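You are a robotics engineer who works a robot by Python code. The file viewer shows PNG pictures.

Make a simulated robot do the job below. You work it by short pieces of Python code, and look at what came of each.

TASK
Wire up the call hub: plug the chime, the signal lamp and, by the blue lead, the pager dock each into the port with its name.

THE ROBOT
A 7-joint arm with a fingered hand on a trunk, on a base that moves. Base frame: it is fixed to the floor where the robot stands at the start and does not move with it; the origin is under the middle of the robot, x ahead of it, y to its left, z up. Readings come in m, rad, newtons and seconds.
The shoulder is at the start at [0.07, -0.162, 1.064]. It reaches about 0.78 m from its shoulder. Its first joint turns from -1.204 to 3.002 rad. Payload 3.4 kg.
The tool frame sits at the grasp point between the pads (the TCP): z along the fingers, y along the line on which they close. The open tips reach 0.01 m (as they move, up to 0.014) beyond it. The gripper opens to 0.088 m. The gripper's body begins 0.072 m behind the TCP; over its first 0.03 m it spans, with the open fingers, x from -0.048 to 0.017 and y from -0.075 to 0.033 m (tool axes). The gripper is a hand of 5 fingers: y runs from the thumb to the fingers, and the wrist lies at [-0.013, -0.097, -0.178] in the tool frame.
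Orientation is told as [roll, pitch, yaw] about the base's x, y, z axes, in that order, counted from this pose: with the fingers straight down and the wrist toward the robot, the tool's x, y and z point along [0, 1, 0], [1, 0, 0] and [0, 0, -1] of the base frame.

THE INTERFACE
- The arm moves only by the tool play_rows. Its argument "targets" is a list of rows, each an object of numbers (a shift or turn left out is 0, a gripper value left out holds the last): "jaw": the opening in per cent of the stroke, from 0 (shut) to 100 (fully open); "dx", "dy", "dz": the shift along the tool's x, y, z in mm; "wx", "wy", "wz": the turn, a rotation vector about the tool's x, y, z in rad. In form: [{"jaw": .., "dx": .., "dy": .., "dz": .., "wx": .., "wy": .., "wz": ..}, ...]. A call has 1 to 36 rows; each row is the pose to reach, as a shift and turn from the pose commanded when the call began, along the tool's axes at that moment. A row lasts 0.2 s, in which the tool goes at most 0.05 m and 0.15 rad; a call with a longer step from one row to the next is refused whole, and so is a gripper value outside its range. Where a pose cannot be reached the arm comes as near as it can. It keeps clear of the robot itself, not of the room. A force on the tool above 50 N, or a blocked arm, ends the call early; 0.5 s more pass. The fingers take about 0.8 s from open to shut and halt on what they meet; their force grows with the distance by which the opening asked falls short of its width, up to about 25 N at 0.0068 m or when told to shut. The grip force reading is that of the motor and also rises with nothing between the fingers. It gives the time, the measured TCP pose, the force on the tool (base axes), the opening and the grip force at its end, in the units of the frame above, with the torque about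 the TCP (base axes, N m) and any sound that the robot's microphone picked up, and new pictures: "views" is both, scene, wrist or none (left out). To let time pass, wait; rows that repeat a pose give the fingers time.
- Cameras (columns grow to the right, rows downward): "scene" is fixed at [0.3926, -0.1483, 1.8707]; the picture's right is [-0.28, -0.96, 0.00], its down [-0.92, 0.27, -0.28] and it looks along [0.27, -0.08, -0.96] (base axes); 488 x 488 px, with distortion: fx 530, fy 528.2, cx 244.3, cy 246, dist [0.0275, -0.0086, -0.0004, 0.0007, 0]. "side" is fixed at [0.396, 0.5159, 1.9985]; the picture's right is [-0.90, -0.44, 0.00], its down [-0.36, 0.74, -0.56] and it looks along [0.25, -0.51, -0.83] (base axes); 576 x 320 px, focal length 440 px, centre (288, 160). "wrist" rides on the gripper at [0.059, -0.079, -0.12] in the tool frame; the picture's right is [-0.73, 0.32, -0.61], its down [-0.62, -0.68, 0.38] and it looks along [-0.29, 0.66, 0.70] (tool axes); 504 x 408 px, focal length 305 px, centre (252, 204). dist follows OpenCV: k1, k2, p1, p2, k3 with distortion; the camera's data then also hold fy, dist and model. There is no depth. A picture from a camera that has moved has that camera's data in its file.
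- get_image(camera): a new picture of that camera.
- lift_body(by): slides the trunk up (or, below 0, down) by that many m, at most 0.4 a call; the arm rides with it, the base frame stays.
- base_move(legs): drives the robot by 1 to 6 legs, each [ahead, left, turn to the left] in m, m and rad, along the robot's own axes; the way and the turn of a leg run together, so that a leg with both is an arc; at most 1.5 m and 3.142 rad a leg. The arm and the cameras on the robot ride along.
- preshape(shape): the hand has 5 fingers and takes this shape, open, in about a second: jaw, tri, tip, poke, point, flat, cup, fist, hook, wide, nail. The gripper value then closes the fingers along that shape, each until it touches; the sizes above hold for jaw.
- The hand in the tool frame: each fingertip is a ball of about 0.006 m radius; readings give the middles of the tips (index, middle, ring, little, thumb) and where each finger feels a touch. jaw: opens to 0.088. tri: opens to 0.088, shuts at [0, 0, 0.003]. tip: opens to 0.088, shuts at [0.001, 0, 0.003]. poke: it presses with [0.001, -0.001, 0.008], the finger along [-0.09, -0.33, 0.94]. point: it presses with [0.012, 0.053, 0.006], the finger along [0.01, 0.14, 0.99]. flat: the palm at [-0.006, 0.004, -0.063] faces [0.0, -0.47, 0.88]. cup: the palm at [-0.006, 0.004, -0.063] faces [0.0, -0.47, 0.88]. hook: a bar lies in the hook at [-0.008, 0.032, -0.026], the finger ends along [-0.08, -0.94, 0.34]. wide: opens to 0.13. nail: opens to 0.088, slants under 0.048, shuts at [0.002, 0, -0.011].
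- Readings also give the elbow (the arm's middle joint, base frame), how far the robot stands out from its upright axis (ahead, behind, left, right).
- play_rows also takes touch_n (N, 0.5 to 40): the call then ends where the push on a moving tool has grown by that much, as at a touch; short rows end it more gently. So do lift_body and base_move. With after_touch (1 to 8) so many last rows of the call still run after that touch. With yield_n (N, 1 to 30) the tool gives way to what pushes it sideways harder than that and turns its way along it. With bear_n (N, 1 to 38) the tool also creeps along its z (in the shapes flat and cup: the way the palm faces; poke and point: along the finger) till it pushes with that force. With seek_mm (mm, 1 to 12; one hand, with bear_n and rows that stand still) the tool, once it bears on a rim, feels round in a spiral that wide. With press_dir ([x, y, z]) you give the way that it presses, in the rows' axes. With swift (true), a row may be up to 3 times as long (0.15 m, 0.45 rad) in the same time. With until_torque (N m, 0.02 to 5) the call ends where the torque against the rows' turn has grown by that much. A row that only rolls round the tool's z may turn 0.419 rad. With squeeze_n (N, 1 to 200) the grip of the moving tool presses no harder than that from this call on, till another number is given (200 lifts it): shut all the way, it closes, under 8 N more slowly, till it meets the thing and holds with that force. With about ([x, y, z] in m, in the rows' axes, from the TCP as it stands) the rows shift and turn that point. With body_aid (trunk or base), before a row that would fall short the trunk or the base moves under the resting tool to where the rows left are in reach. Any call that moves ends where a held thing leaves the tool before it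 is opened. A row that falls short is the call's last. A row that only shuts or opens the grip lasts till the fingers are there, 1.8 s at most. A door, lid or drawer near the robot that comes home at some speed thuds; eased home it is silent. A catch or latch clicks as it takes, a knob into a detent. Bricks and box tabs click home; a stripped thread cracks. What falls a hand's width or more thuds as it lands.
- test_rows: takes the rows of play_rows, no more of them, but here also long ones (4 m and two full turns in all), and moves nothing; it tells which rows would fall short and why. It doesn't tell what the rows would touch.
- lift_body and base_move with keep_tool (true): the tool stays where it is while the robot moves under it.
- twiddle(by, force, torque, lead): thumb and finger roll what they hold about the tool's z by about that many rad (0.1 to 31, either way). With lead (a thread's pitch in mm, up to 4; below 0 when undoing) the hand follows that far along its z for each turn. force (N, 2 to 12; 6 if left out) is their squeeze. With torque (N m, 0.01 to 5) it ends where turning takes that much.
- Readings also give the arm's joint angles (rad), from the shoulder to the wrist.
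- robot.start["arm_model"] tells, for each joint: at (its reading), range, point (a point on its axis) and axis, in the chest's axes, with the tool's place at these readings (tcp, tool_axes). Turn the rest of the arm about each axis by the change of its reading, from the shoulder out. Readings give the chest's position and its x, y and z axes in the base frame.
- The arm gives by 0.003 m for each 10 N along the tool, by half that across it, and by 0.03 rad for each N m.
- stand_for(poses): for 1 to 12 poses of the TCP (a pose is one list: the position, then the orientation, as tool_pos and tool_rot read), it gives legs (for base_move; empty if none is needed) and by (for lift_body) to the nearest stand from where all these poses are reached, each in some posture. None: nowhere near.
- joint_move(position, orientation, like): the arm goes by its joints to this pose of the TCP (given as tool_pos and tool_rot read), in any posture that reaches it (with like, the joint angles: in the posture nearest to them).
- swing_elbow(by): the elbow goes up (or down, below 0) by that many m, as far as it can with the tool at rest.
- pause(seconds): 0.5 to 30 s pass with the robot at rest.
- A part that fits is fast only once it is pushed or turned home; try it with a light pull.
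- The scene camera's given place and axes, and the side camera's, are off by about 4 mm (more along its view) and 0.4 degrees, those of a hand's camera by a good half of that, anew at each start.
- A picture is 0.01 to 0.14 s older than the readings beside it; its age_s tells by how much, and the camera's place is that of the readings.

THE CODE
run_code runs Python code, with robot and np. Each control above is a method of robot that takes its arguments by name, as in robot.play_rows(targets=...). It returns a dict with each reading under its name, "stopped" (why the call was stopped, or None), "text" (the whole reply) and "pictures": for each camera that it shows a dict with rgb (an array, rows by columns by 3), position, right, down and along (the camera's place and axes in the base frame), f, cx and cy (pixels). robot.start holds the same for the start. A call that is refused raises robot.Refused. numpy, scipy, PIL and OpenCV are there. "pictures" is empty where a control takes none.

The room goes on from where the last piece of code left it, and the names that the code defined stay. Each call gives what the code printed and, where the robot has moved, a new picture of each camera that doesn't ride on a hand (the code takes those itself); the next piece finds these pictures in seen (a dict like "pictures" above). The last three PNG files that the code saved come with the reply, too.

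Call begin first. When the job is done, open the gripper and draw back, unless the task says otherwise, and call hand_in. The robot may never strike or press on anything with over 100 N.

Request:
begin()

```text
The code runs in /workdir/runs/start0.
t: 0.0
tool_pos: [0.3949, 0.0302, 1.1045]
tool_rot: [0.002, 0.0, -0.002]
contact_force: [-0.6, 0.3, 0.1]
moment: [0.01, 0.02, -0.04]
opening: 0.0878
grip_force: 0.1
shape: jaw
fingertips: [[0.005, 0.0495, 0.0019], [-0.0087, 0.0502, 0.0032], [-0.023, 0.0488, -0.0005], [-0.0363, 0.0481, -0.0151], [0.0006, -0.0496, 0.0007]]
joint angles: [2.484, 0.349, -1.735, 1.977, 1.775, -1.41, 1.593]
elbow: [0.2564, -0.2418, 1.2974]
trunk travel left (down, up): [-0.55, 0.39]
robot x, y, heading: [0.0027, -0.0021, 0.001]
stands out: [0.458, 0.261, 0.261, 0.299]
chest position: [0.0005, -0.0006, 1.0629]
chest axes: [[1.0, 0.0, -0.0005], [0.0, 1.0, 0.001], [0.0005, -0.001, 1.0]]
at 0 s; pictures: scene, side
```

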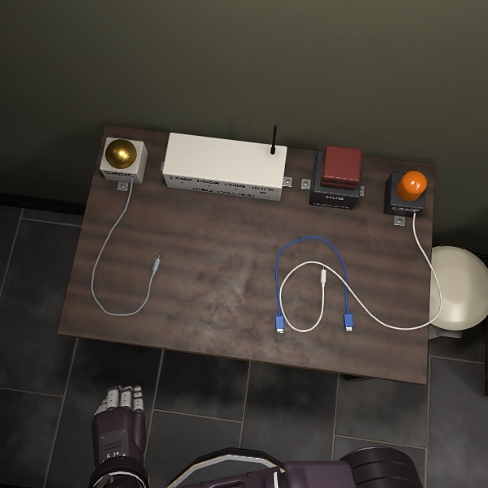

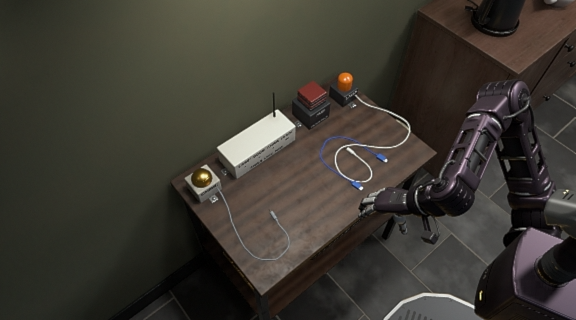

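```python
import numpy as np, cv2, json
from PIL import Image
print(robot.start.keys())
print(robot.start['arm_model'])
for k,v in robot.start['pictures'].items():
    print(k, {a:b for a,b in v.items() if a!='rgb'})
w=robot.get_image(camera='wrist')
print(w.keys())
print(w['text'])
def save(name,rgb,box=None,s=1):
    a=rgb
    if box is not None: a=a[box[1]:box[3],box[0]:box[2]]
    if s!=1: a=cv2.resize(a,None,fx=s,fy=s,interpolation=cv2.INTER_CUBIC)
    Image.fromarray(a).save(name)
P0=robot.start['pictures']
save('a.png',P0['scene']['rgb'],(40,110,460,400),3)
save('b.png',P0['side']['rgb'],(160,50,460,300),4)
save('c.png',w['pictures']['wrist']['rgb'],None,2)
print({a:b for a,b in w['pictures']['wrist'].items() if a!='rgb'})
```

```text
dict_keys(['stopped', 'text', 't', 'tool_pos', 'tool_rot', 'contact_force', 'moment', 'opening', 'grip_force', 'shape', 'fingertips', 'joint angles', 'elbow', 'trunk travel left (down, up)', 'robot x, y, heading', 'stands out', 'chest position', 'chest axes', 'pictures', 'arm_model'])
{'at': [2.48308, 0.34854, -1.73433, 1.97816, 1.77483, -1.41005, 1.59383], 'range': [[-1.15192, 2.96706], [-0.40143, 2.56563], [-2.56563, 2.56563], [0.03491, 2.51327], [-2.86234, 2.86234], [-1.41372, 1.41372], [-3.00197, 3.00197]], 'point': [[0.0695, -0.094, 0.0001], [0.0695, -0.1606, 0.0002], [0.1228, -0.1922, 0.0691], [0.2566, -0.2394, 0.2348], [0.2821, -0.1554, 0.2442], [0.2963, 0.0197, 0.219], [0.3294, 0.0196, 0.1751]], 'axis': [[0.0, -1.0, 0.001], [0.7912, -0.0006, -0.6116], [0.5748, -0.3408, 0.744], [-0.7466, 0.1537, 0.6473], [0.0798, 0.9866, -0.1423], [0.798, 0.0223, 0.6022], [0.6024, -0.0016, -0.7982]], 'slides': [False, False, False, False, False, False, False], 'tcp': [0.3933, 0.032, 0.0412], 'tool_axes': [[0.0016, 1.0, -0.0008], [1.0, -0.0016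, 0.0007], [0.0007, -0.0008, -1.0]]}
scene {'position': array([ 0.3926, -0.1483,  1.8707]), 'right': array([-0.2843, -0.9587,  0.    ]), 'down': array([-0.9209,  0.2731, -0.2781]), 'along': array([ 0.2666, -0.079 , -0.9606]), 'f': 530.0, 'cx': 244.3, 'cy': 246.0, 'fy': 528.2, 'dist': array([ 0.0275, -0.0086, -0.0004,  0.0007,  0.    ]), 'model': 'radial', 'age_s': 0.097}
wrist {'position': array([0.3155, 0.0874, 1.2236]), 'right': array([ 0.3222, -0.7275,  0.6057]), 'down': array([-0.6824, -0.622 , -0.3841]), 'along': array([ 0.6561, -0.2897, -0.6968]), 'f': 304.8, 'cx': 252.0, 'cy': 204.0, 'age_s': 0.116}
side {'position': array([0.396 , 0.5159, 1.9985]), 'right': array([-0.8995, -0.4369,  0.    ]), 'down': array([-0.3613,  0.7438, -0.5623]), 'along': array([ 0.2457, -0.5058, -0.8269]), 'f': 439.6, 'cx': 288.0, 'cy': 160.0, 'age_s': 0.096}
dict_keys(['stopped', 'text', 'taken', 'pictures'])
taken
{'position': array([0.3155, 0.0874, 1.2236]), 'right': array([ 0.3222, -0.7275,  0.6057]), 'down': array([-0.6824, -0.622 , -0.3841]), 'along': array([ 0.6561, -0.2897, -0.6968]), 'f': 304.8, 'cx': 252.0, 'cy': 204.0, 'age_s': 0.116}
at 0 s; pictures: a.png, b.png, c.png
```

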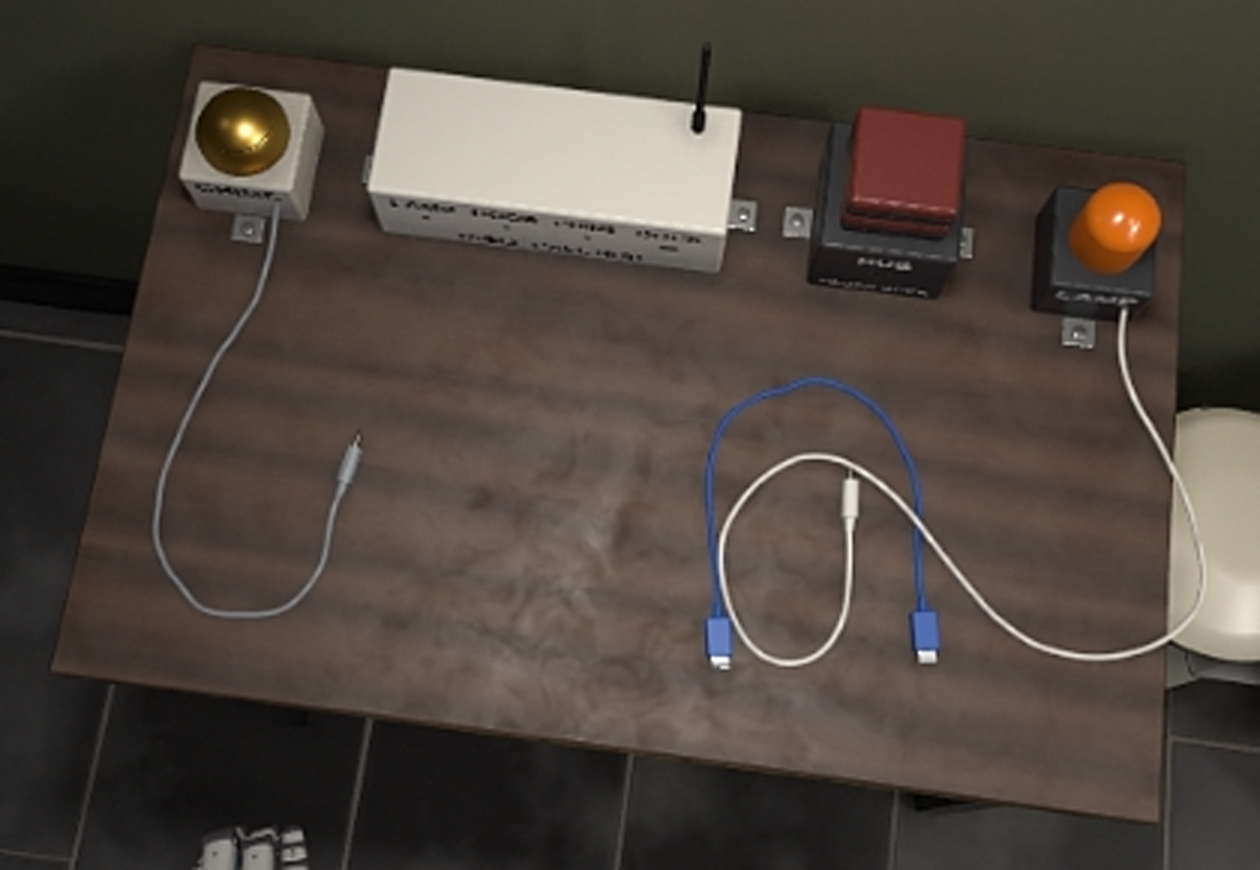

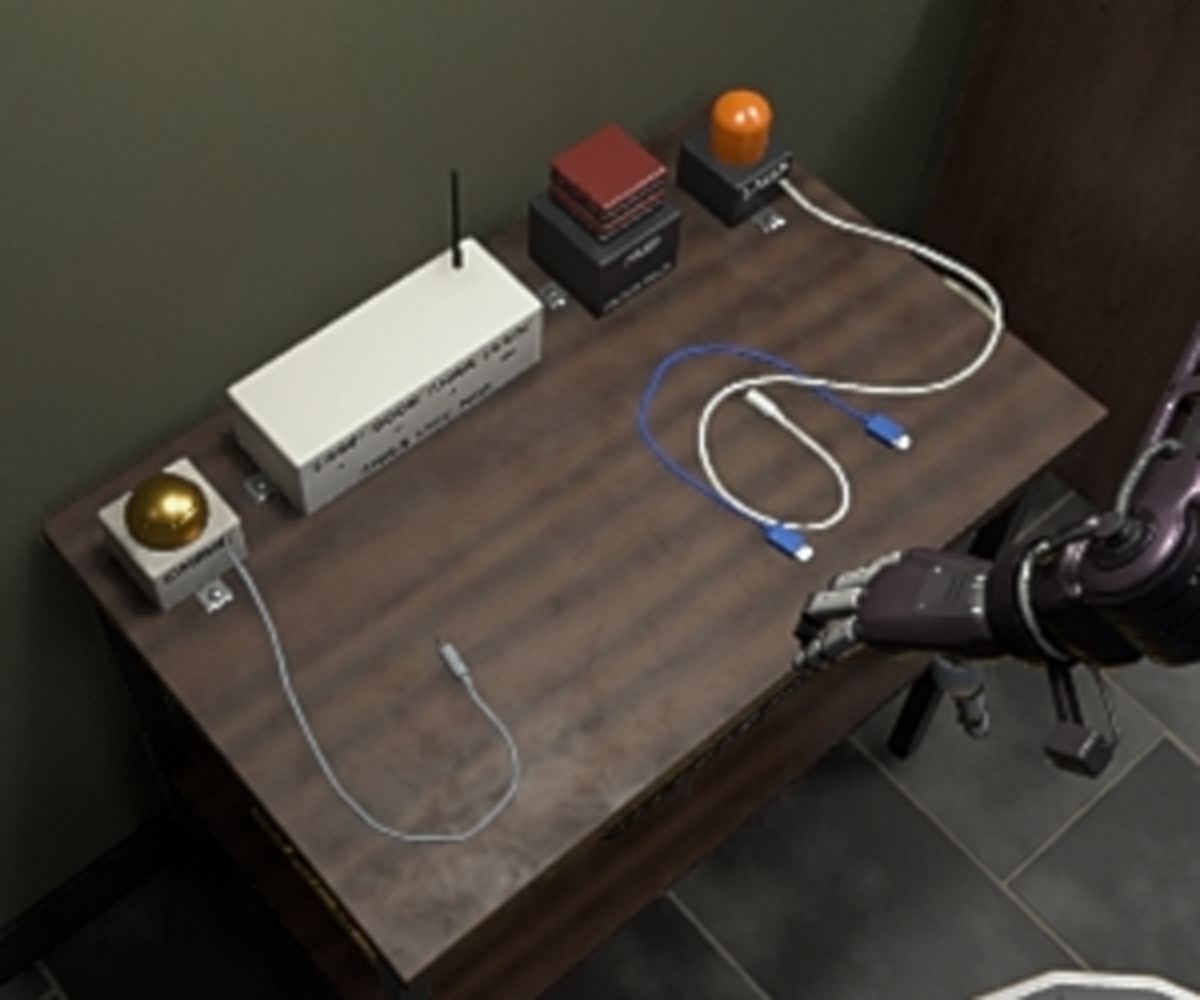

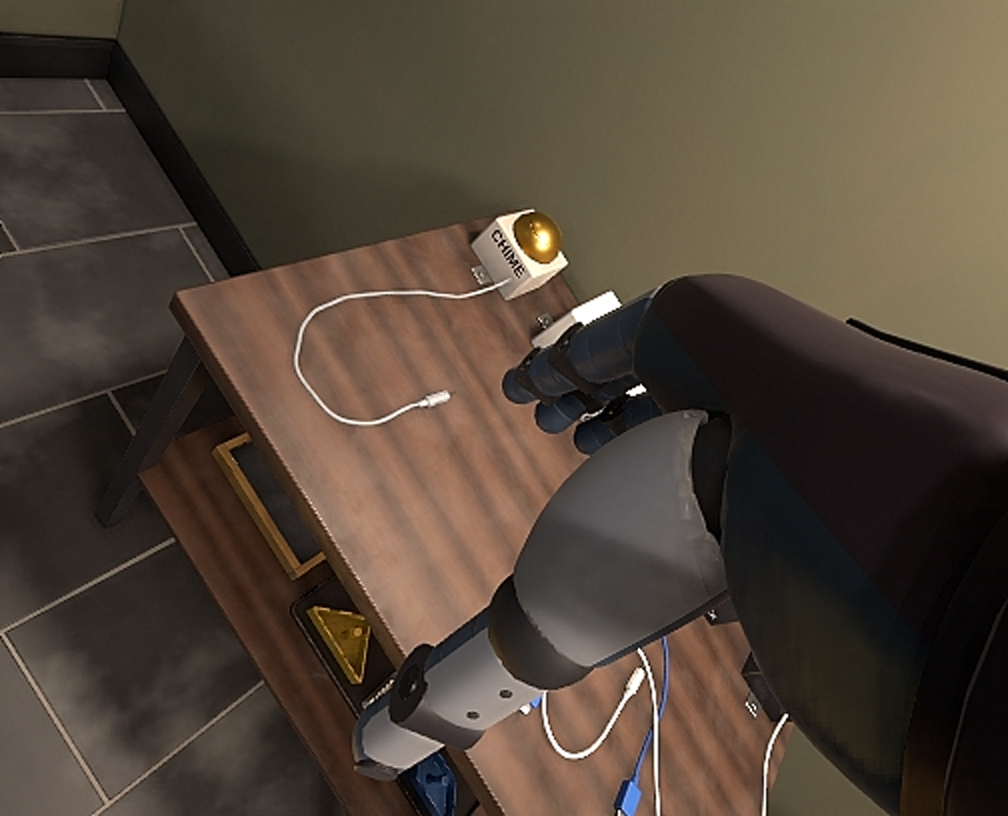

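```python
from scipy.spatial.transform import Rotation as Rot
def camR(c): 
    M=np.array([c['right'],c['down'],c['along']]).T
    U,S,Vt=np.linalg.svd(M); return U@Vt
def ray(c,uv):
    K=np.array([[c['f'],0,c['cx']],[0,c.get('fy',c['f']),c['cy']],[0,0,1.]])
    d=np.array(c.get('dist',np.zeros(5)),float)
    p=cv2.undistortPoints(np.array([[uv]],float),K,d)[0,0]
    v=camR(c)@np.array([p[0],p[1],1.]); return np.array(c['position'],float),v/np.linalg.norm(v)
def proj(c,X):
    K=np.array([[c['f'],0,c['cx']],[0,c.get('fy',c['f']),c['cy']],[0,0,1.]])
    d=np.array(c.get('dist',np.zeros(5)),float)
    X=np.atleast_2d(np.array(X,float)); Xc=(X-c['position'])@camR(c)
    p,_=cv2.projectPoints(Xc,np.zeros(3),np.zeros(3),K,d); return p[:,0].squeeze()
def tri(obs):
    A=np.zeros((3,3));b=np.zeros(3)
    for c,uv in obs:
        o,v=ray(c,uv); M=np.eye(3)-np.outer(v,v); A+=M;b+=M@o
    X=np.linalg.solve(A,b)
    return X,[np.round(proj(c,X)-uv,1) for c,uv in obs]
def onz(c,uv,z):
    o,v=ray(c,uv); return o+v*(z-o[2])/v[2]
np.set_printoptions(precision=4,suppress=True,linewidth=150)
A=lambda u,v:(40+(u+.5)/3-.5,110+(v+.5)/3-.5)
B=lambda u,v:(160+(u+.5)/4-.5,50+(v+.5)/4-.5)
pts={'tblFL':((52,668),(408,978)),'tblFR':((1158,822),(1106,411)),'tblBL':((197,45),(45,527)),
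'hubTFL':((369,190),(299,466)),'hubTFR':((727,231),(541,305)),'hubTBL':((391,68),(229,390)),'hubTBR':((740,110),(472,239)),
'hubBFL':((384,232),(306,513)),'hubBFR':((720,270),(541,361)),
'chimeplug':((351,461),(453,660)),'lampplug':((850,497),(762,404)),'blue1':((719,637),(785,540)),'blue2':((925,631),(885,429)),
'ant':((707,43),(455,171)),'dockBFL':((809,283),(599,316)),'dockBFR':((938,297),(677,265)),'lampcord':((1124,308),(785,183)),'chimecord':((276,205),(232,550)),
'p1':((426,217),(341,467)),'p2':((507,228),(398,429)),'p3':((588,238),(453,391)),'p4':((669,248),(508,354))}
for k,(a,b) in pts.items():
    print(k,*tri([(P0['scene'],A(*a)),(P0['side'],B(*b))]))
```

```text
tblFL [0.6372 0.1952 0.7314] [array([0.1, 0.4]), array([-0.2, -0.1])]
tblFR [ 0.3165 -0.5177  0.7301] [array([-0. , -0.1]), array([0., 0.])]
tblBL [ 1.0928 -0.0094  0.7295] [array([0.1, 0.7]), array([-0.4, -0.3])]
hubTFL [ 0.8946 -0.1129  0.8116] [array([0. , 0.2]), array([-0.1, -0.1])]
hubTFR [ 0.7917 -0.3516  0.8077] [array([0.1, 0.4]), array([-0.2, -0.2])]
hubTBL [ 0.984  -0.1523  0.8134] [array([0. , 0.2]), array([-0.1, -0.1])]
hubTBR [ 0.8772 -0.3883  0.8135] [array([0.1, 0.6]), array([-0.3, -0.3])]
hubBFL [ 0.8948 -0.113   0.7372] [array([-0.1, -0.6]), array([0.4, 0.3])]
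hubBFR [ 0.7916 -0.3518  0.7277] [array([0.2, 0.8]), array([-0.4, -0.3])]
chimeplug [ 0.7231 -0.0449  0.7364] [array([0.1, 0.4]), array([-0.2, -0.2])]
lampplug [ 0.5928 -0.3877  0.7367] [array([0.1, 0.5]), array([-0.3, -0.2])]
blue1 [ 0.5232 -0.265   0.7375] [array([0., 0.]), array([-0., -0.])]
blue2 [ 0.4853 -0.406   0.7412] [array([0. , 0.1]), array([-0.1, -0. ])]
ant [ 0.8732 -0.3546  0.9353] [array([0.1, 0.8]), array([-0.4, -0.3])]
dockBFL [ 0.7597 -0.411   0.7414] [array([-0. , -0.1]), array([0., 0.])]
dockBFR [ 0.7218 -0.5019  0.7362] [array([0.1, 0.4]), array([-0.2, -0.1])]
lampcord [ 0.6659 -0.6234  0.7574] [array([0.3, 1.4]), array([-0.7, -0.4])]
chimecord [ 0.9224 -0.0416  0.7675] [array([0.1, 0.6]), array([-0.3, -0.3])]
p1 [ 0.8785 -0.1469  0.7749] [array([0.1, 0.3]), array([-0.2, -0.1])]
p2 [ 0.8539 -0.2023  0.7735] [array([0. , 0.2]), array([-0.1, -0.1])]
p3 [ 0.8296 -0.2578  0.7736] [array([-0., -0.]), array([0., 0.])]
p4 [ 0.8038 -0.3126  0.776 ] [array([0., 0.]), array([-0., -0.])]
at 0 s; pictures: none, as the robot has not moved
```

```python
from scipy.optimize import least_squares
AM=robot.start['arm_model']
R0=np.array([[0,1,0],[1,0,0],[0,0,-1.]]).T
def rpy2R(r): return Rot.from_euler('xyz',r).as_matrix()@R0
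def R2rpy(R): return Rot.from_matrix(R@R0.T).as_euler('xyz')
TH=np.radians(-23.7)
RT=Rot.from_euler('z',TH).as_matrix()   # table frame -> base
T2B=lambda p: RT@np.array(p,float)
B2T=lambda p: RT.T@np.array(p,float)
q0=np.array(AM['at']); PT=np.array(AM['point']); AX=np.array(AM['axis']); AX/=np.linalg.norm(AX,axis=1)[:,None]
LIM=np.array(AM['range'])
def rodr(a,t):
    K=np.array([[0,-a[2],a[1]],[a[2],0,-a[0]],[-a[1],a[0],0]]); return np.eye(3)+np.sin(t)*K+(1-np.cos(t))*K@K
Rt0=np.array(AM['tool_axes']).T
def fk(q):
    R=np.eye(3);t=np.zeros(3);js=[]
    for i in range(7):
        js.append(R@PT[i]+t)
        Ri=rodr(AX[i],q[i]-q0[i]); ti=PT[i]-Ri@PT[i]
        t=R@ti+t; R=R@Ri
    return R@np.array(AM['tcp'])+t, R@Rt0, np.array(js)
def ik(p,R,qi,w=0.02):
    mid=LIM.mean(1); half=(LIM[:,1]-LIM[:,0])/2
    def f(q,w):
        a,b,_=fk(q); return np.r_[(a-p)*10,Rot.from_matrix(b@R.T).as_rotvec()*2,w*((q-mid)/half)**3]
    s=least_squares(f,np.clip(qi,LIM[:,0]+1e-3,LIM[:,1]-1e-3),bounds=(LIM[:,0],LIM[:,1]),args=(w,),max_nfev=60)
    e=np.linalg.norm(f(s.x,0)[:6]); return s.x,e,np.min(np.minimum(s.x-LIM[:,0],LIM[:,1]-s.x))
# tool orientation in table frame: plug heading psi (tool x's azimuth), tilt t (z leans toward heading)
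def Rtool(psi,t=0,roll=0):
    base=np.array([[1,0,0],[0,-1,0],[0,0,-1.]]).T
    return Rot.from_euler('z',psi,degrees=True).as_matrix()@Rot.from_euler('x',roll,degrees=True).as_matrix()@Rot.from_euler('y',-t,degrees=True).as_matrix()@base
print(Rtool(0,30))
def pose_list(pT,RTt): return [float(x) for x in np.r_[T2B(pT),R2rpy(RT@RTt)]]
for t in (0,20,35):
    ps=[pose_list([0.83,0.226,0.774],Rtool(0,t)),pose_list([0.83,0.045,0.774],Rtool(0,t)),pose_list([0.70,-0.11,0.74],Rtool(0,t)),pose_list([0.68,0.255,0.74],Rtool(0,t))]
    r=robot.stand_for(poses=ps); print(t,r['text'])
for k,(a,b) in pts.items():
    print(k,B2T(tri([(P0['scene'],A(*a)),(P0['side'],B(*b))])[0]))
```

```text
[[ 0.866  0.     0.5  ]
 [ 0.    -1.     0.   ]
 [ 0.5    0.    -0.866]]
0 legs: [[0.375, 0.0, 0.0], [0.0, 0.0, 0.262]]
by: 0.0
20 legs: [[0.3, 0.0, 0.0], [0.0, 0.0, 0.262]]
by: 0.0
35 legs: [[0.225, 0.0, 0.0], [0.0, 0.0, 1.047]]
by: 0.0
tblFL [0.505  0.4349 0.7314]
tblFR [ 0.4979 -0.3469  0.7301]
tblBL [1.0044 0.4307 0.7295]
hubTFL [0.8645 0.2562 0.8116]
hubTFR [ 0.8663 -0.0037  0.8077]
hubTBL [0.9622 0.256  0.8134]
hubTBR [ 0.9593 -0.003   0.8135]
hubBFL [0.8647 0.2562 0.7372]
hubBFR [ 0.8662 -0.004   0.7277]
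chimeplug [0.6802 0.2496 0.7364]
lampplug [ 0.6986 -0.1167  0.7367]
blue1 [ 0.5856 -0.0324  0.7375]
blue2 [ 0.6075 -0.1767  0.7412]
ant [0.9421 0.0263 0.9353]
dockBFL [ 0.8608 -0.0709  0.7414]
dockBFR [ 0.8626 -0.1695  0.7362]
lampcord [ 0.8603 -0.3032  0.7574]
chimecord [0.8613 0.3326 0.7675]
p1 [0.8634 0.2186 0.7749]
p2 [0.8632 0.158  0.7735]
p3 [0.8632 0.0974 0.7736]
p4 [0.8617 0.0368 0.776 ]
at 0 s; pictures: scene, side
```

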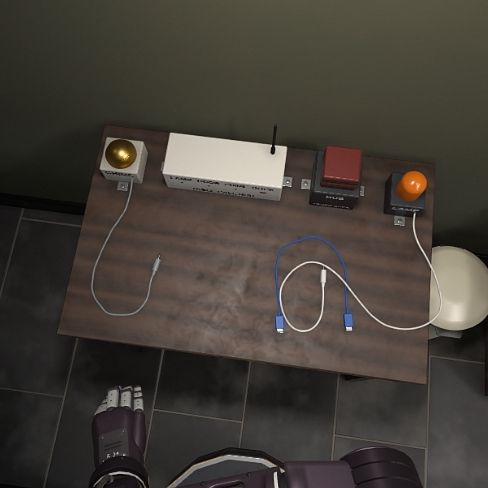

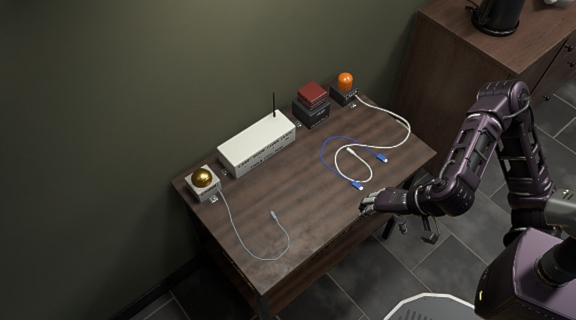

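```python
import time
def to_chest(pT,RTt,st):
    u,v,h,z=st; Rc=Rot.from_euler('z',h,degrees=True).as_matrix()
    return Rc.T@(np.array(pT)-[u,v,z]),Rc.T@RTt
rng=np.random.default_rng(0)
seeds=[q0,np.array([1.0,0.8,-1.0,1.0,1.0,-0.5,1.0]),np.array([1.0,0.8,-1.0,1.0,-1.0,0.5,-1.0])]
def reach(pT,RTt,st,seeds=seeds):
    p,R=to_chest(pT,RTt,st); out=[]
    for s in seeds:
        q,e,m=ik(p,R,s)
        if e<0.02: out.append((m,q))
    return max(out,key=lambda a:a[0]) if out else (-1,None)
t0=time.time()
for st in [(0.21,0.15,45,1.06),(0.21,0.25,30,1.06),(0.21,0.2,60,1.06),(0.21,0.25,45,1.0),(0.21,0.25,45,1.15)]:
  for t in (0,25):
    res=[reach(p,Rtool(ps,t),st) for p,ps in [([0.83,0.22,0.774],0),([0.83,0.04,0.774],0),([0.83,-0.12,0.774],0),([0.70,-0.11,0.74],0),([0.68,0.25,0.74],-15),([0.586,-0.03,0.74],180),([0.61,-0.177,0.74],180)]]
    print(st,t,[round(r[0],2) for r in res])
print(time.time()-t0)
```

```text
(0.21, 0.15, 45, 1.06) 0 [-1, -1, np.float64(0.4), np.float64(0.47), np.float64(0.0), np.float64(0.44), np.float64(0.32)]
(0.21, 0.15, 45, 1.06) 25 [-1, -1, np.float64(0.49), np.float64(0.29), np.float64(0.0), np.float64(0.37), np.float64(0.01)]
(0.21, 0.25, 30, 1.06) 0 [-1, np.float64(0.0), np.float64(0.01), np.float64(0.43), np.float64(0.0), np.float64(0.59), np.float64(0.15)]
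(0.21, 0.25, 30, 1.06) 25 [np.float64(0.0), np.float64(0.0), np.float64(0.36), np.float64(0.29), np.float64(0.0), np.float64(0.31), -1]
(0.21, 0.2, 60, 1.06) 0 [np.float64(0.19), np.float64(0.44), np.float64(0.64), np.float64(0.54), np.float64(0.17), np.float64(0.26), np.float64(0.0)]
(0.21, 0.2, 60, 1.06) 25 [np.float64(0.25), np.float64(0.5), np.float64(0.56), np.float64(0.04), np.float64(0.03), np.float64(0.19), -1]
(0.21, 0.25, 45, 1.0) 0 [-1, np.float64(0.33), np.float64(0.49), np.float64(0.43), np.float64(0.12), np.float64(0.38), -1]
(0.21, 0.25, 45, 1.0) 25 [-1, np.float64(0.4), np.float64(0.48), np.float64(0.28), np.float64(0.01), np.float64(0.1), -1]
(0.21, 0.25, 45, 1.15) 0 [np.float64(0.06), np.float64(0.07), np.float64(0.36), np.float64(0.62), np.float64(0.11), np.float64(0.48), -1]
(0.21, 0.25, 45, 1.15) 25 [np.float64(0.07), np.float64(0.12), np.float64(0.54), np.float64(0.07), np.float64(0.0), np.float64(0.0), -1]
32.59115982055664
at 0 s; pictures: none, as the robot has not moved
```

```python
for uv in [(172,487),(200,459),(235,450),(262,455),(280,465)]:
    print([np.round(np.linalg.norm(onz(P0['scene'],uv,z)[:2]),3) for z in (0.2,0.3,0.4)])
S={'r':robot.start}
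def upd(r):
    if 'tool_pos' in r: S['r']=r
    return r
def cur():
    r=S['r']; return B2T(r['tool_pos']),RT.T@rpy2R(r['tool_rot'])
def stand():
    r=S['r']; c=B2T(r['chest position']); return (c[0],c[1],np.degrees(r['robot x, y, heading'][2]-TH),c[2])
def show(r=None):
    r=r or S['r']; p,R=B2T(r['tool_pos']),RT.T@rpy2R(r['tool_rot'])
    print('t',r['t'],'stop',r['stopped'],'pT',p,'x',R[:,0].round(3),'z',R[:,2].round(3),'F',B2T(r['contact_force']).round(1),'open',r['opening'],'grip',r['grip_force'])
def base_to(u,v,h,**kw):
    x,y,th=S['r']['robot x, y, heading']; g=T2B([u,v,0])
    d=Rot.from_euler('z',-th).apply([g[0]-x,g[1]-y,0]); dh=np.radians(h)+TH-th
    legs=[]
    if np.linalg.norm(d)>0.004: legs.append([float(d[0]),float(d[1]),0.])
    if abs(dh)>0.01: legs.append([0.,0.,float(dh)])
    return upd(robot.base_move(legs=legs,**kw))
r=base_to(0.19,0.22,55); print(r['text']); print(stand())
```

```text
[np.float64(0.25), np.float64(0.252), np.float64(0.256)]
[np.float64(0.27), np.float64(0.276), np.float64(0.283)]
[np.float64(0.275), np.float64(0.284), np.float64(0.292)]
[np.float64(0.274), np.float64(0.282), np.float64(0.29)]
[np.float64(0.27), np.float64(0.277), np.float64(0.284)]
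t: 5.3
tool_pos: [0.4846, 0.073, 1.1053]
tool_rot: [0.002, 0.0, -0.002]
contact_force: [0.2, 0.7, -0.1]
moment: [-0.01, -0.02, 0.0]
opening: 0.0878
grip_force: 0.0
shape: jaw
fingertips: [[0.005, 0.0495, 0.0019], [-0.0087, 0.0502, 0.0032], [-0.023, 0.0488, -0.0005], [-0.0363, 0.0481, -0.0151], [0.0006, -0.0496, 0.0007]]
joint angles: [2.484, 0.349, -1.735, 1.979, 1.775, -1.408, 1.595]
elbow: [0.3468, -0.1953, 1.2987]
trunk travel left (down, up): [-0.55, 0.39]
robot x, y, heading: [0.0889, 0.0436, -0.001]
stands out: [0.458, 0.261, 0.261, 0.299]
chest position: [0.0912, 0.0432, 1.0632]
chest axes: [[1.0, -0.0009, -0.0005], [0.0009, 1.0, 0.001], [0.0005, -0.001, 1.0]]
stops so far: 1
stopped in leg 1: the robot was blocked (the scanner: something stands in the base's way); the commanded pose is now the measured one
(np.float64(0.0661442845610305), np.float64(0.07621426126329262), np.float64(23.642704220486916), np.float64(1.0632))
at 5 s; pictures: scene, side
```

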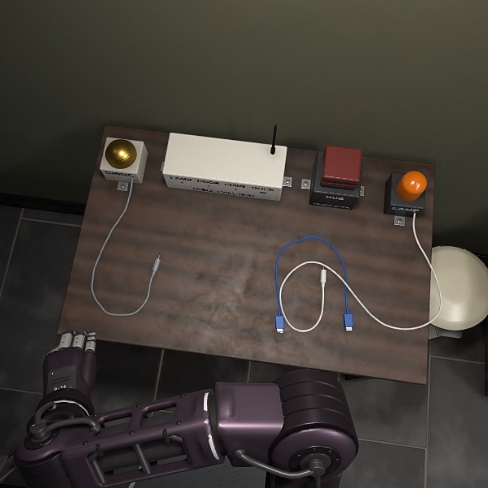

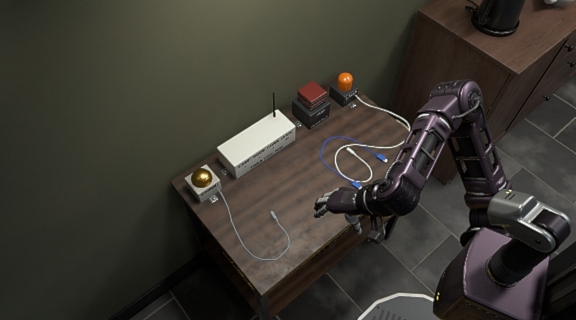

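```python
def pic(c='wrist'): return robot.get_image(camera=c)['pictures'][c]
def bright(a,g=0.55): return (255*(a/255.)**g).astype(np.uint8)
save('a.png',bright(np.vstack([P0['scene']['rgb'][320:],seen['scene']['rgb'][320:]])),None,2.5)
save('b.png',bright(np.vstack([P0['side']['rgb'][150:,200:],seen['side']['rgb'][150:,200:]])),None,3)
save('c.png',bright(pic()['rgb'],0.7),None,2)
```

```text
at 5 s; pictures: a.png, b.png, c.png
```

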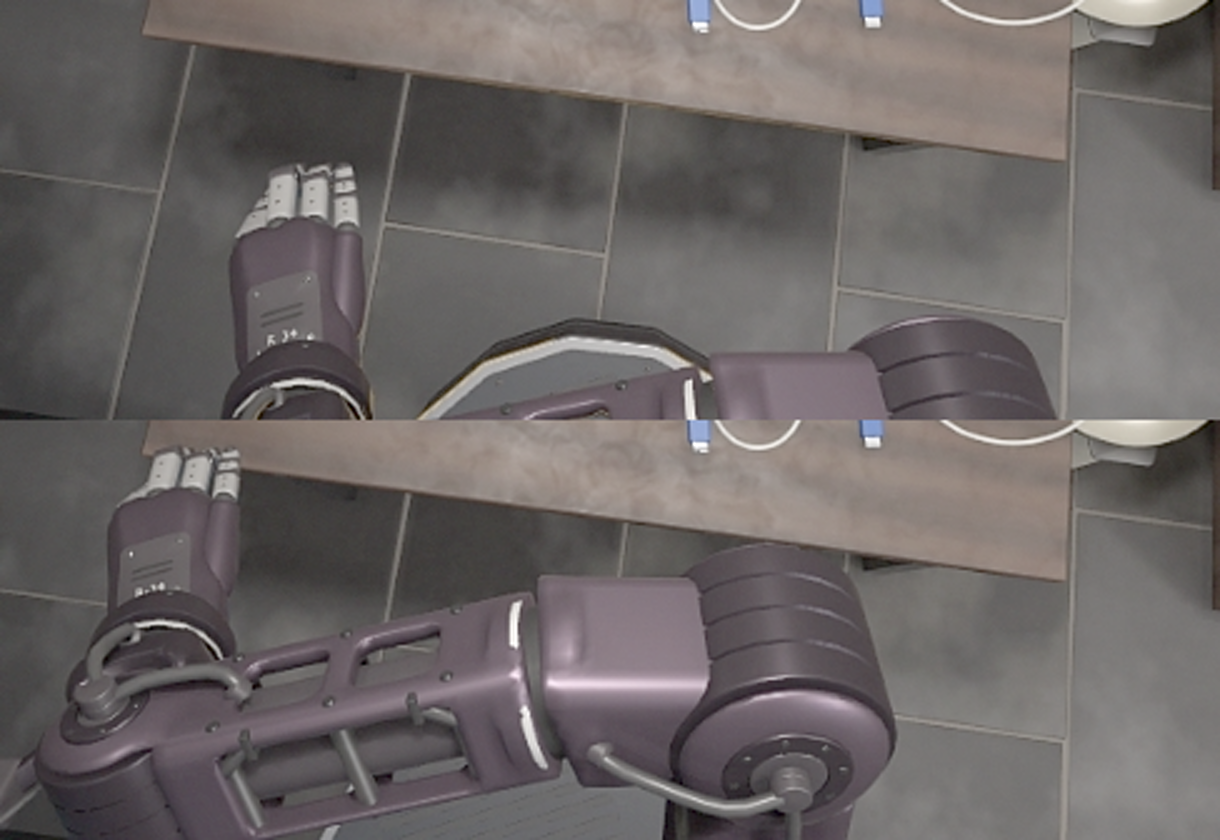

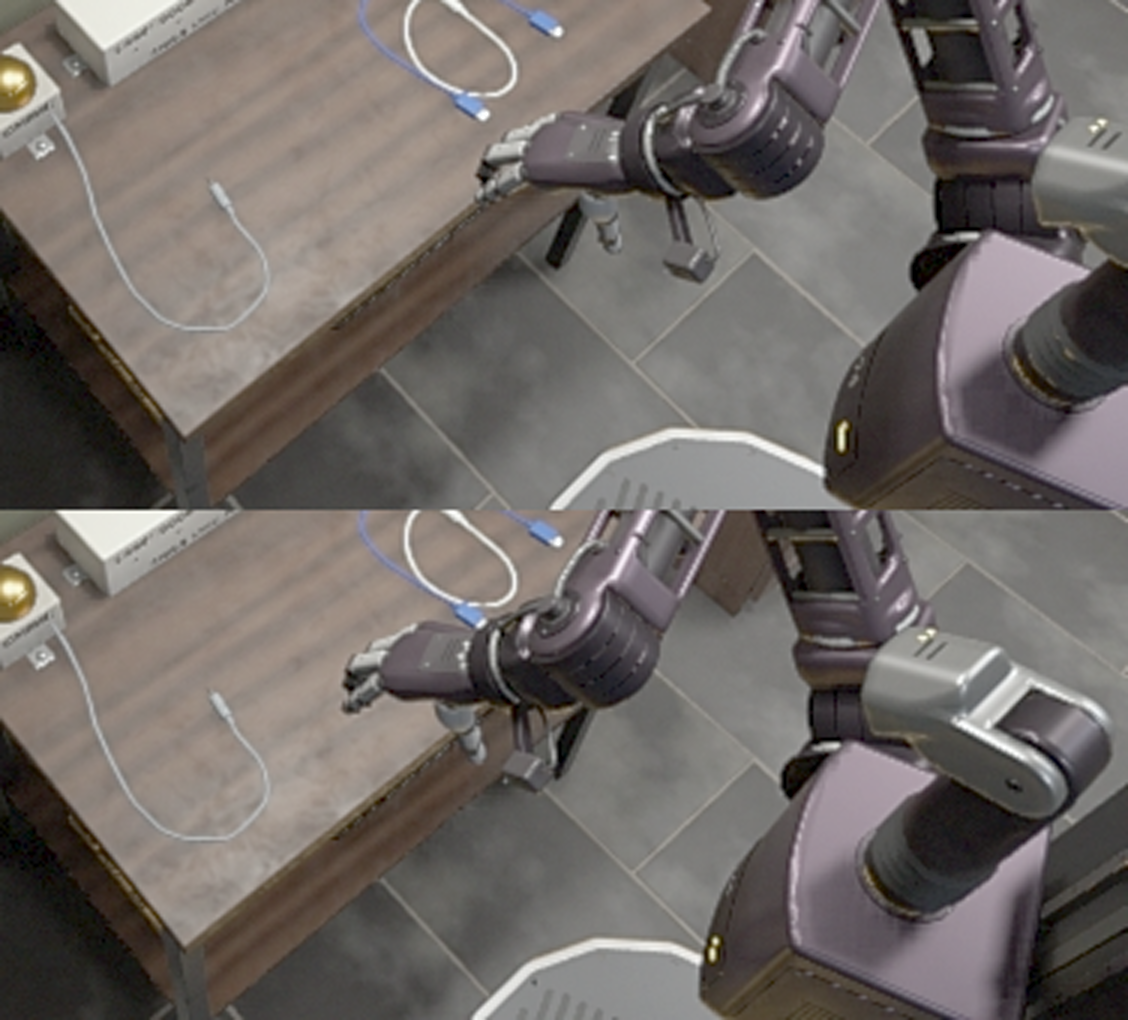

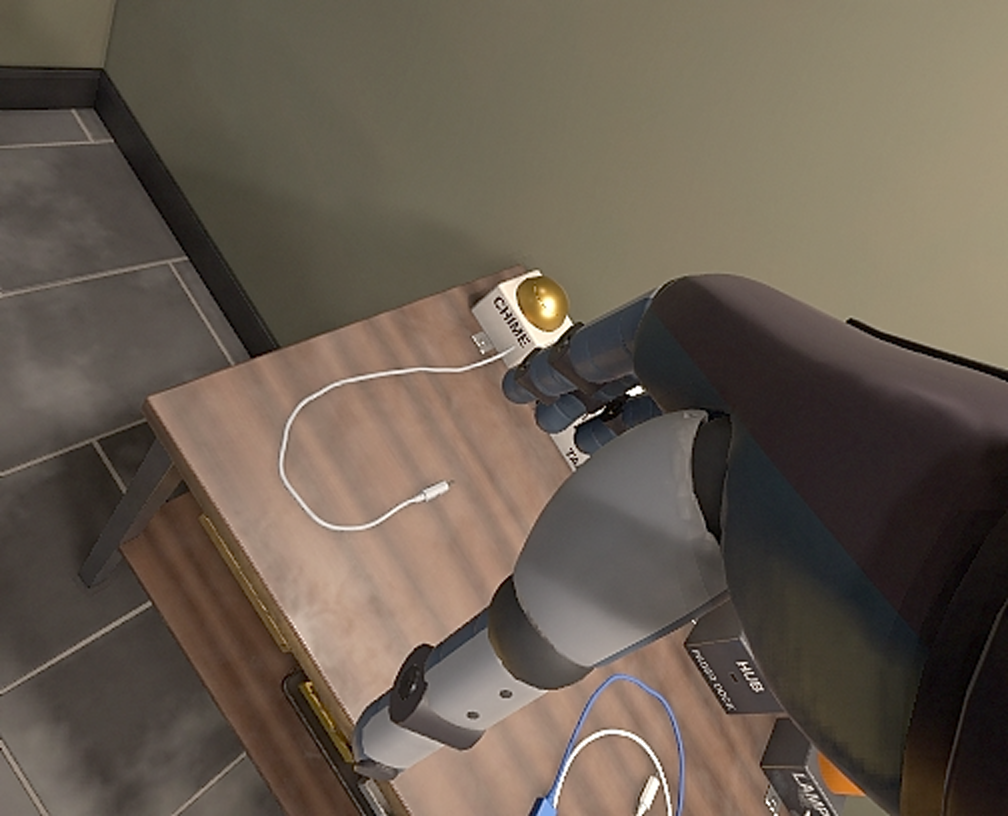

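```python
def mkrows(way,step=0.03,astep=0.12,start=None):
    p0,Rs=start or cur(); rows=[]; pa,Ra=p0,Rs
    for w in way:
        pb=np.array(w[0],float) if w[0] is not None else pa; Rb=w[1] if w[1] is not None else Ra
        rv=Rot.from_matrix(Ra.T@Rb).as_rotvec()
        n=max(1,int(np.ceil(np.linalg.norm(pb-pa)/step-1e-6)),int(np.ceil(np.linalg.norm(rv)/astep-1e-6)))
        for i in range(1,n+1):
            p=pa+(pb-pa)*i/n; R=Ra@Rot.from_rotvec(rv*i/n).as_matrix()
            d=Rs.T@(p-p0)*1000; wv=Rot.from_matrix(Rs.T@R).as_rotvec()
            row=dict(dx=float(d[0]),dy=float(d[1]),dz=float(d[2]),wx=float(wv[0]),wy=float(wv[1]),wz=float(wv[2]))
            if len(w)>2 and w[2] is not None: row['jaw']=float(w[2])
            rows.append(row)
        pa,Ra=pb,Rb
    return rows
def test(way,**k):
    rows=mkrows(way,step=k.get('step',0.05),astep=k.get('astep',0.2)); return robot.test_rows(targets=rows[:36])['text']
def go(p=None,R=None,jaw=None,step=0.03,astep=0.12,quiet=False,**kw):
    return path([(p,R,jaw)],step,astep,quiet,**kw)
def path(way,step=0.03,astep=0.12,quiet=False,**kw):
    rows=mkrows(way,step,astep)
    assert len(rows)<=36,len(rows)
    r=upd(robot.play_rows(targets=rows,**kw))
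    if not quiet: show(r)
    ex=[l for l in r['text'].split('\n') if l.split(':')[0] not in ('t','tool_pos','tool_rot','contact_force','moment','opening','grip_force','shape','fingertips','joint angles','elbow','trunk travel left (down, up)','robot x, y, heading','stands out','chest position','chest axes','stops so far')]
    if ex: print('  >>',ex)
    return r
CAMP=np.array([0.059,-0.079,-0.12]); 
p,R=cur(); c=pic(); CAMP=R.T@(B2T(c['position'])-p); CAMR=R.T@RT.T@camR(c); print(CAMP,CAMR)
print(p,R)
Rn=Rot.from_euler('z',35,degrees=True).as_matrix()@R@Rot.from_euler('x',40,degrees=True).as_matrix()
print(Rn@CAMR[:,2])
print(test([(p+[-0.05,0.1,0],Rn)]))
```

```text
[ 0.0601 -0.0794 -0.1197] [[-0.7263 -0.6234 -0.2895]
 [ 0.3235 -0.6816  0.6563]
 [-0.6065  0.383   0.6968]]
[0.4144 0.2616 1.1053] [[-0.4001  0.9165 -0.0008]
 [ 0.9165  0.4001  0.0018]
 [ 0.002   0.     -1.    ]]
[ 0.274  -0.1031 -0.9562]
would fall short: row 5 (row 5: joint 5, 6 at its end (1 is at the shoulder); short by 0.017 m and 0.14 rad; the last pose is in reach with the trunk moved by 0.1 m; with body_aid the robot looks for a place from which the rows are in reach)
fingertips at the last pose, as now bent (base frame): [[0.505, 0.211, 1.072], [0.513, 0.2, 1.07], [0.523, 0.19, 1.072], [0.538, 0.184, 1.086], [0.447, 0.164, 1.136]]
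at 5 s; pictures: scene, side
```

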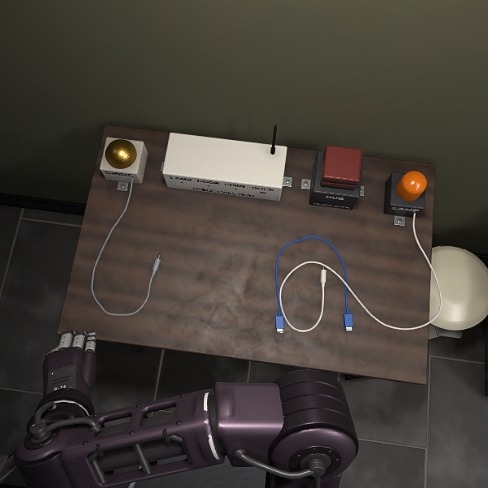

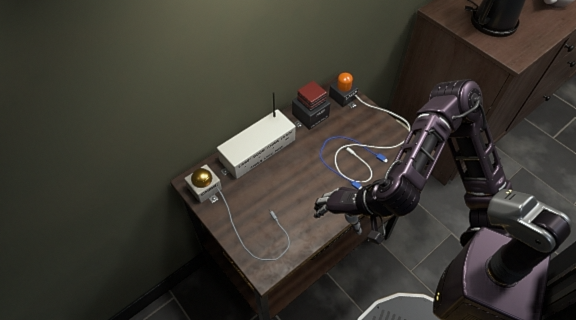

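```python
r=upd(robot.lift_body(by=0.12)); show()
p,R=cur()
Rn=Rot.from_euler('z',20,degrees=True).as_matrix()@R@Rot.from_euler('x',40,degrees=True).as_matrix()
tx=test([(p+[-0.05,0.08,-0.15],Rn)]); print(tx)
if 'would fall short' not in tx:
    go(p+[-0.05,0.08,-0.15],Rn)
    c=pic(); save('c.png',bright(c['rgb'],0.7),None,2)
    print(proj(c,T2B([[0.066,0.076+0.28,0.1],[0.066+0.28,0.076,0.1],[0.19,0.22+0.3,0]])))
```

```text
t 7.4 stop None pT [0.4151 0.2617 1.2243] x [-0.4    0.916  0.002] z [-0.002  0.001 -1.   ] F [ 0.  -0.1  0.5] open 0.0878 grip 0.1
every row is in reach
fingertips at the last pose, as now bent (base frame): [[0.503, 0.185, 1.042], [0.508, 0.172, 1.04], [0.514, 0.16, 1.042], [0.527, 0.15, 1.056], [0.434, 0.155, 1.106]]
t 9.2 stop None pT [0.363  0.344  1.0726] x [-0.688  0.726  0.004] z [-0.469 -0.44  -0.765] F [ 0.   0.4 -0.6] open 0.0878 grip 0.1
  >> ["joints allow a turn about the tool's z of: [0.349, -1.396]"]
[[ 74.5842 163.851 ]
 [172.2084 251.3273]
 [ 54.5325 122.6976]]
at 9 s; pictures: scene, side, c.png
```

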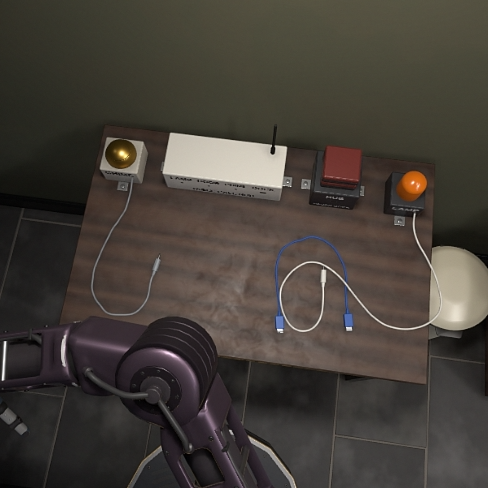

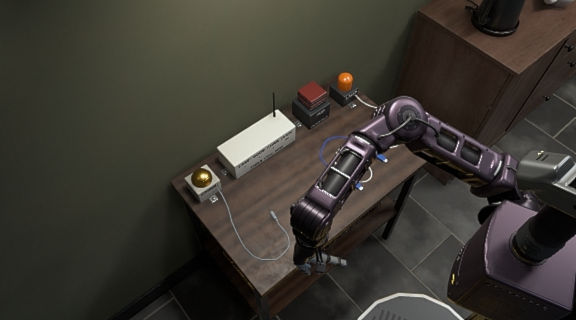

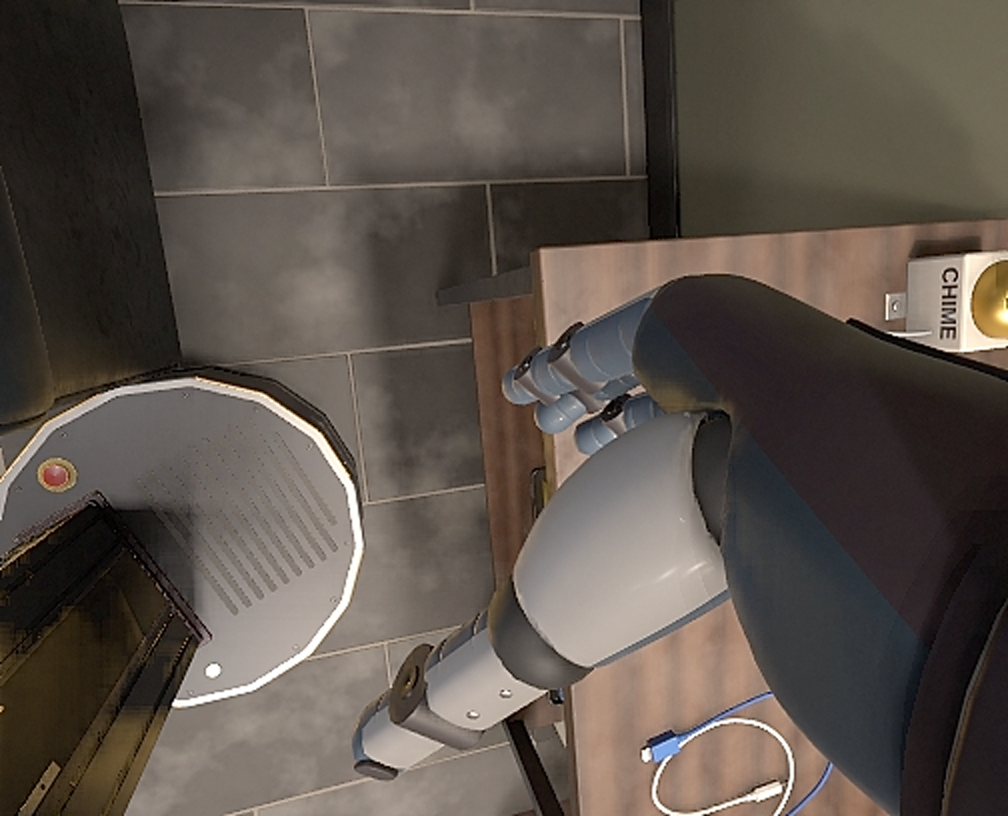

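```python
c1=c
for uv in [(60,0),(78,97),(90,180),(25,200),(0,85),(222,150)]:
    print(uv,[B2T(onz(c1,uv,z)).round(3) for z in (0,0.4)])
p,R=cur()
Rn=Rot.from_euler('x',25,degrees=True).as_matrix()@R
print(Rn@CAMR[:,2])
tx=test([(p+[0.0,0.0,0.0],Rn)]); print(tx)
if 'would fall short' not in tx:
    go(p,Rn)
    c2=pic(); save('c.png',bright(c2['rgb'],0.55),None,2)
save('b.png',bright(c1['rgb'],0.45),(0,0,250,300),3)
```

```text
(60, 0) [array([0.049, 0.941, 0.   ]), array([0.143, 0.761, 0.4  ])]
(78, 97) [array([0.052, 0.634, 0.   ]), array([0.145, 0.555, 0.4  ])]
(90, 180) [array([0.044, 0.346, 0.   ]), array([0.14 , 0.362, 0.4  ])]
(25, 200) [array([-0.171,  0.299,  0.   ]), array([-0.004,  0.331,  0.4  ])]
(0, 85) [array([-0.172,  0.681,  0.   ]), array([-0.005,  0.587,  0.4  ])]
(222, 150) [array([0.534, 0.413, 0.   ]), array([0.469, 0.407, 0.4  ])]
[ 0.2358  0.25   -0.9391]
every row is in reach
fingertips at the last pose, as now bent (base frame): [[0.507, 0.196, 1.057], [0.513, 0.184, 1.051], [0.519, 0.171, 1.049], [0.53, 0.157, 1.06], [0.43, 0.145, 1.092]]
t 11.1 stop None pT [0.3635 0.3423 1.0726] x [-0.692  0.652  0.31 ] z [-0.466 -0.076 -0.881] F [-0.2 -0.1 -0.2] open 0.0878 grip 0.1
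  >> ["joints allow a turn about the tool's z of: [1.222, -1.745]"]
at 11 s; pictures: scene, side, c.png, b.png
```

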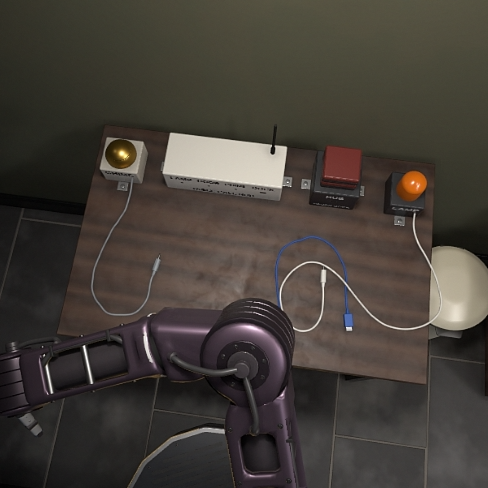

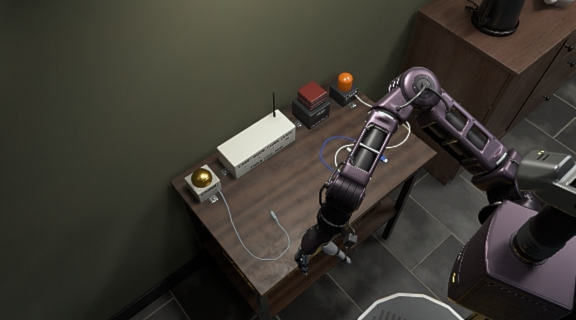

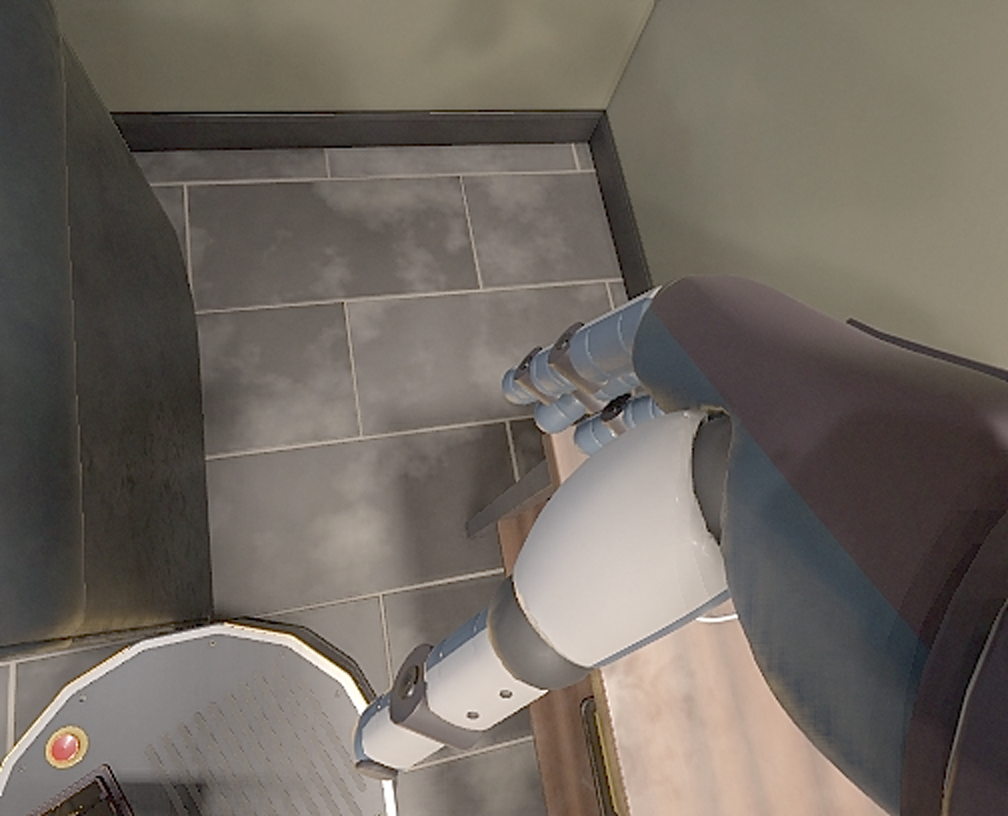

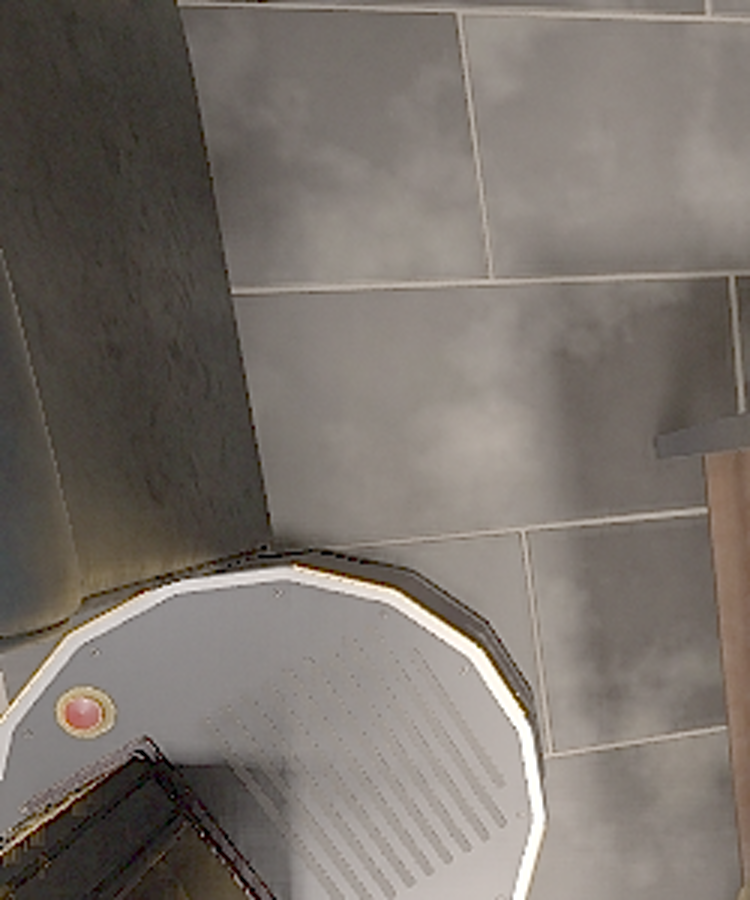

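```python
W0=w['pictures']['wrist']
X,e=tri([(W0,(70,235)),(c1,(235,151.5))]); print('shelf corner',B2T(X),e)
X,e=tri([(W0,(52,261)),(c1,(219,148))]); print('leg foot',B2T(X),e)
t0=time.time()
for st in [(0.215,0.10,70,1.06),(0.215,0.10,85,1.06),(0.215,0.10,100,1.06),(0.215,0.10,85,1.15)]:
  for t in (0,25):
    res=[reach(p,Rtool(ps,t),st,seeds[:2]) for p,ps in [([0.84,0.22,0.774],0),([0.84,0.10,0.774],0),([0.84,0.04,0.774],0),([0.70,-0.11,0.74],0),([0.68,0.25,0.74],-15)]]
    print(st,t,[float(round(r[0],2)) for r in res],res[0][1])
print(time.time()-t0)
```

```text
shelf corner [0.5221 0.3998 0.3191] [array([-1. ,  0.1]), array([0.8, 0.3])]
leg foot [ 0.5362  0.4206 -0.056 ] [array([-1.7,  0.2]), array([1.2, 0.4])]
(0.215, 0.1, 70, 1.06) 0 [0.1, 0.34, 0.42, 0.04, -1.0] [-1.0476  2.2635 -0.1133  1.2534  2.1908 -1.2175  2.596 ]
(0.215, 0.1, 70, 1.06) 25 [-1.0, -1.0, -1.0, -1.0, -1.0] None
(0.215, 0.1, 85, 1.06) 0 [0.27, 0.49, 0.56, 0.48, 0.06] [-0.6438  2.0166 -0.6056  1.3149  2.1572 -1.1472  2.5609]
(0.215, 0.1, 85, 1.06) 25 [0.0, 0.0, 0.0, -1.0, -1.0] [-1.0897  2.4573 -0.7878  1.6693  2.3587 -0.4689  3.002 ]
(0.215, 0.1, 100, 1.06) 0 [0.37, 0.58, 0.66, 0.5, 0.06] [-0.0778  1.9247 -1.399   1.2691  2.2877 -1.0398  2.406 ]
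(0.215, 0.1, 100, 1.06) 25 [0.01, 0.22, 0.55, 0.53, 0.41] [-0.0359  1.9972 -1.38    1.6475  1.6396 -0.8669 -2.9872]
(0.215, 0.1, 85, 1.15) 0 [0.0, 0.41, 0.52, 0.0, 0.05] [ 0.9121  1.4987 -1.711   1.1151  1.5899 -1.4121  2.6901]
(0.215, 0.1, 85, 1.15) 25 [-1.0, -1.0, -1.0, -1.0, 0.0] None
12.790648937225342
at 11 s; pictures: none, as the robot has not moved
```

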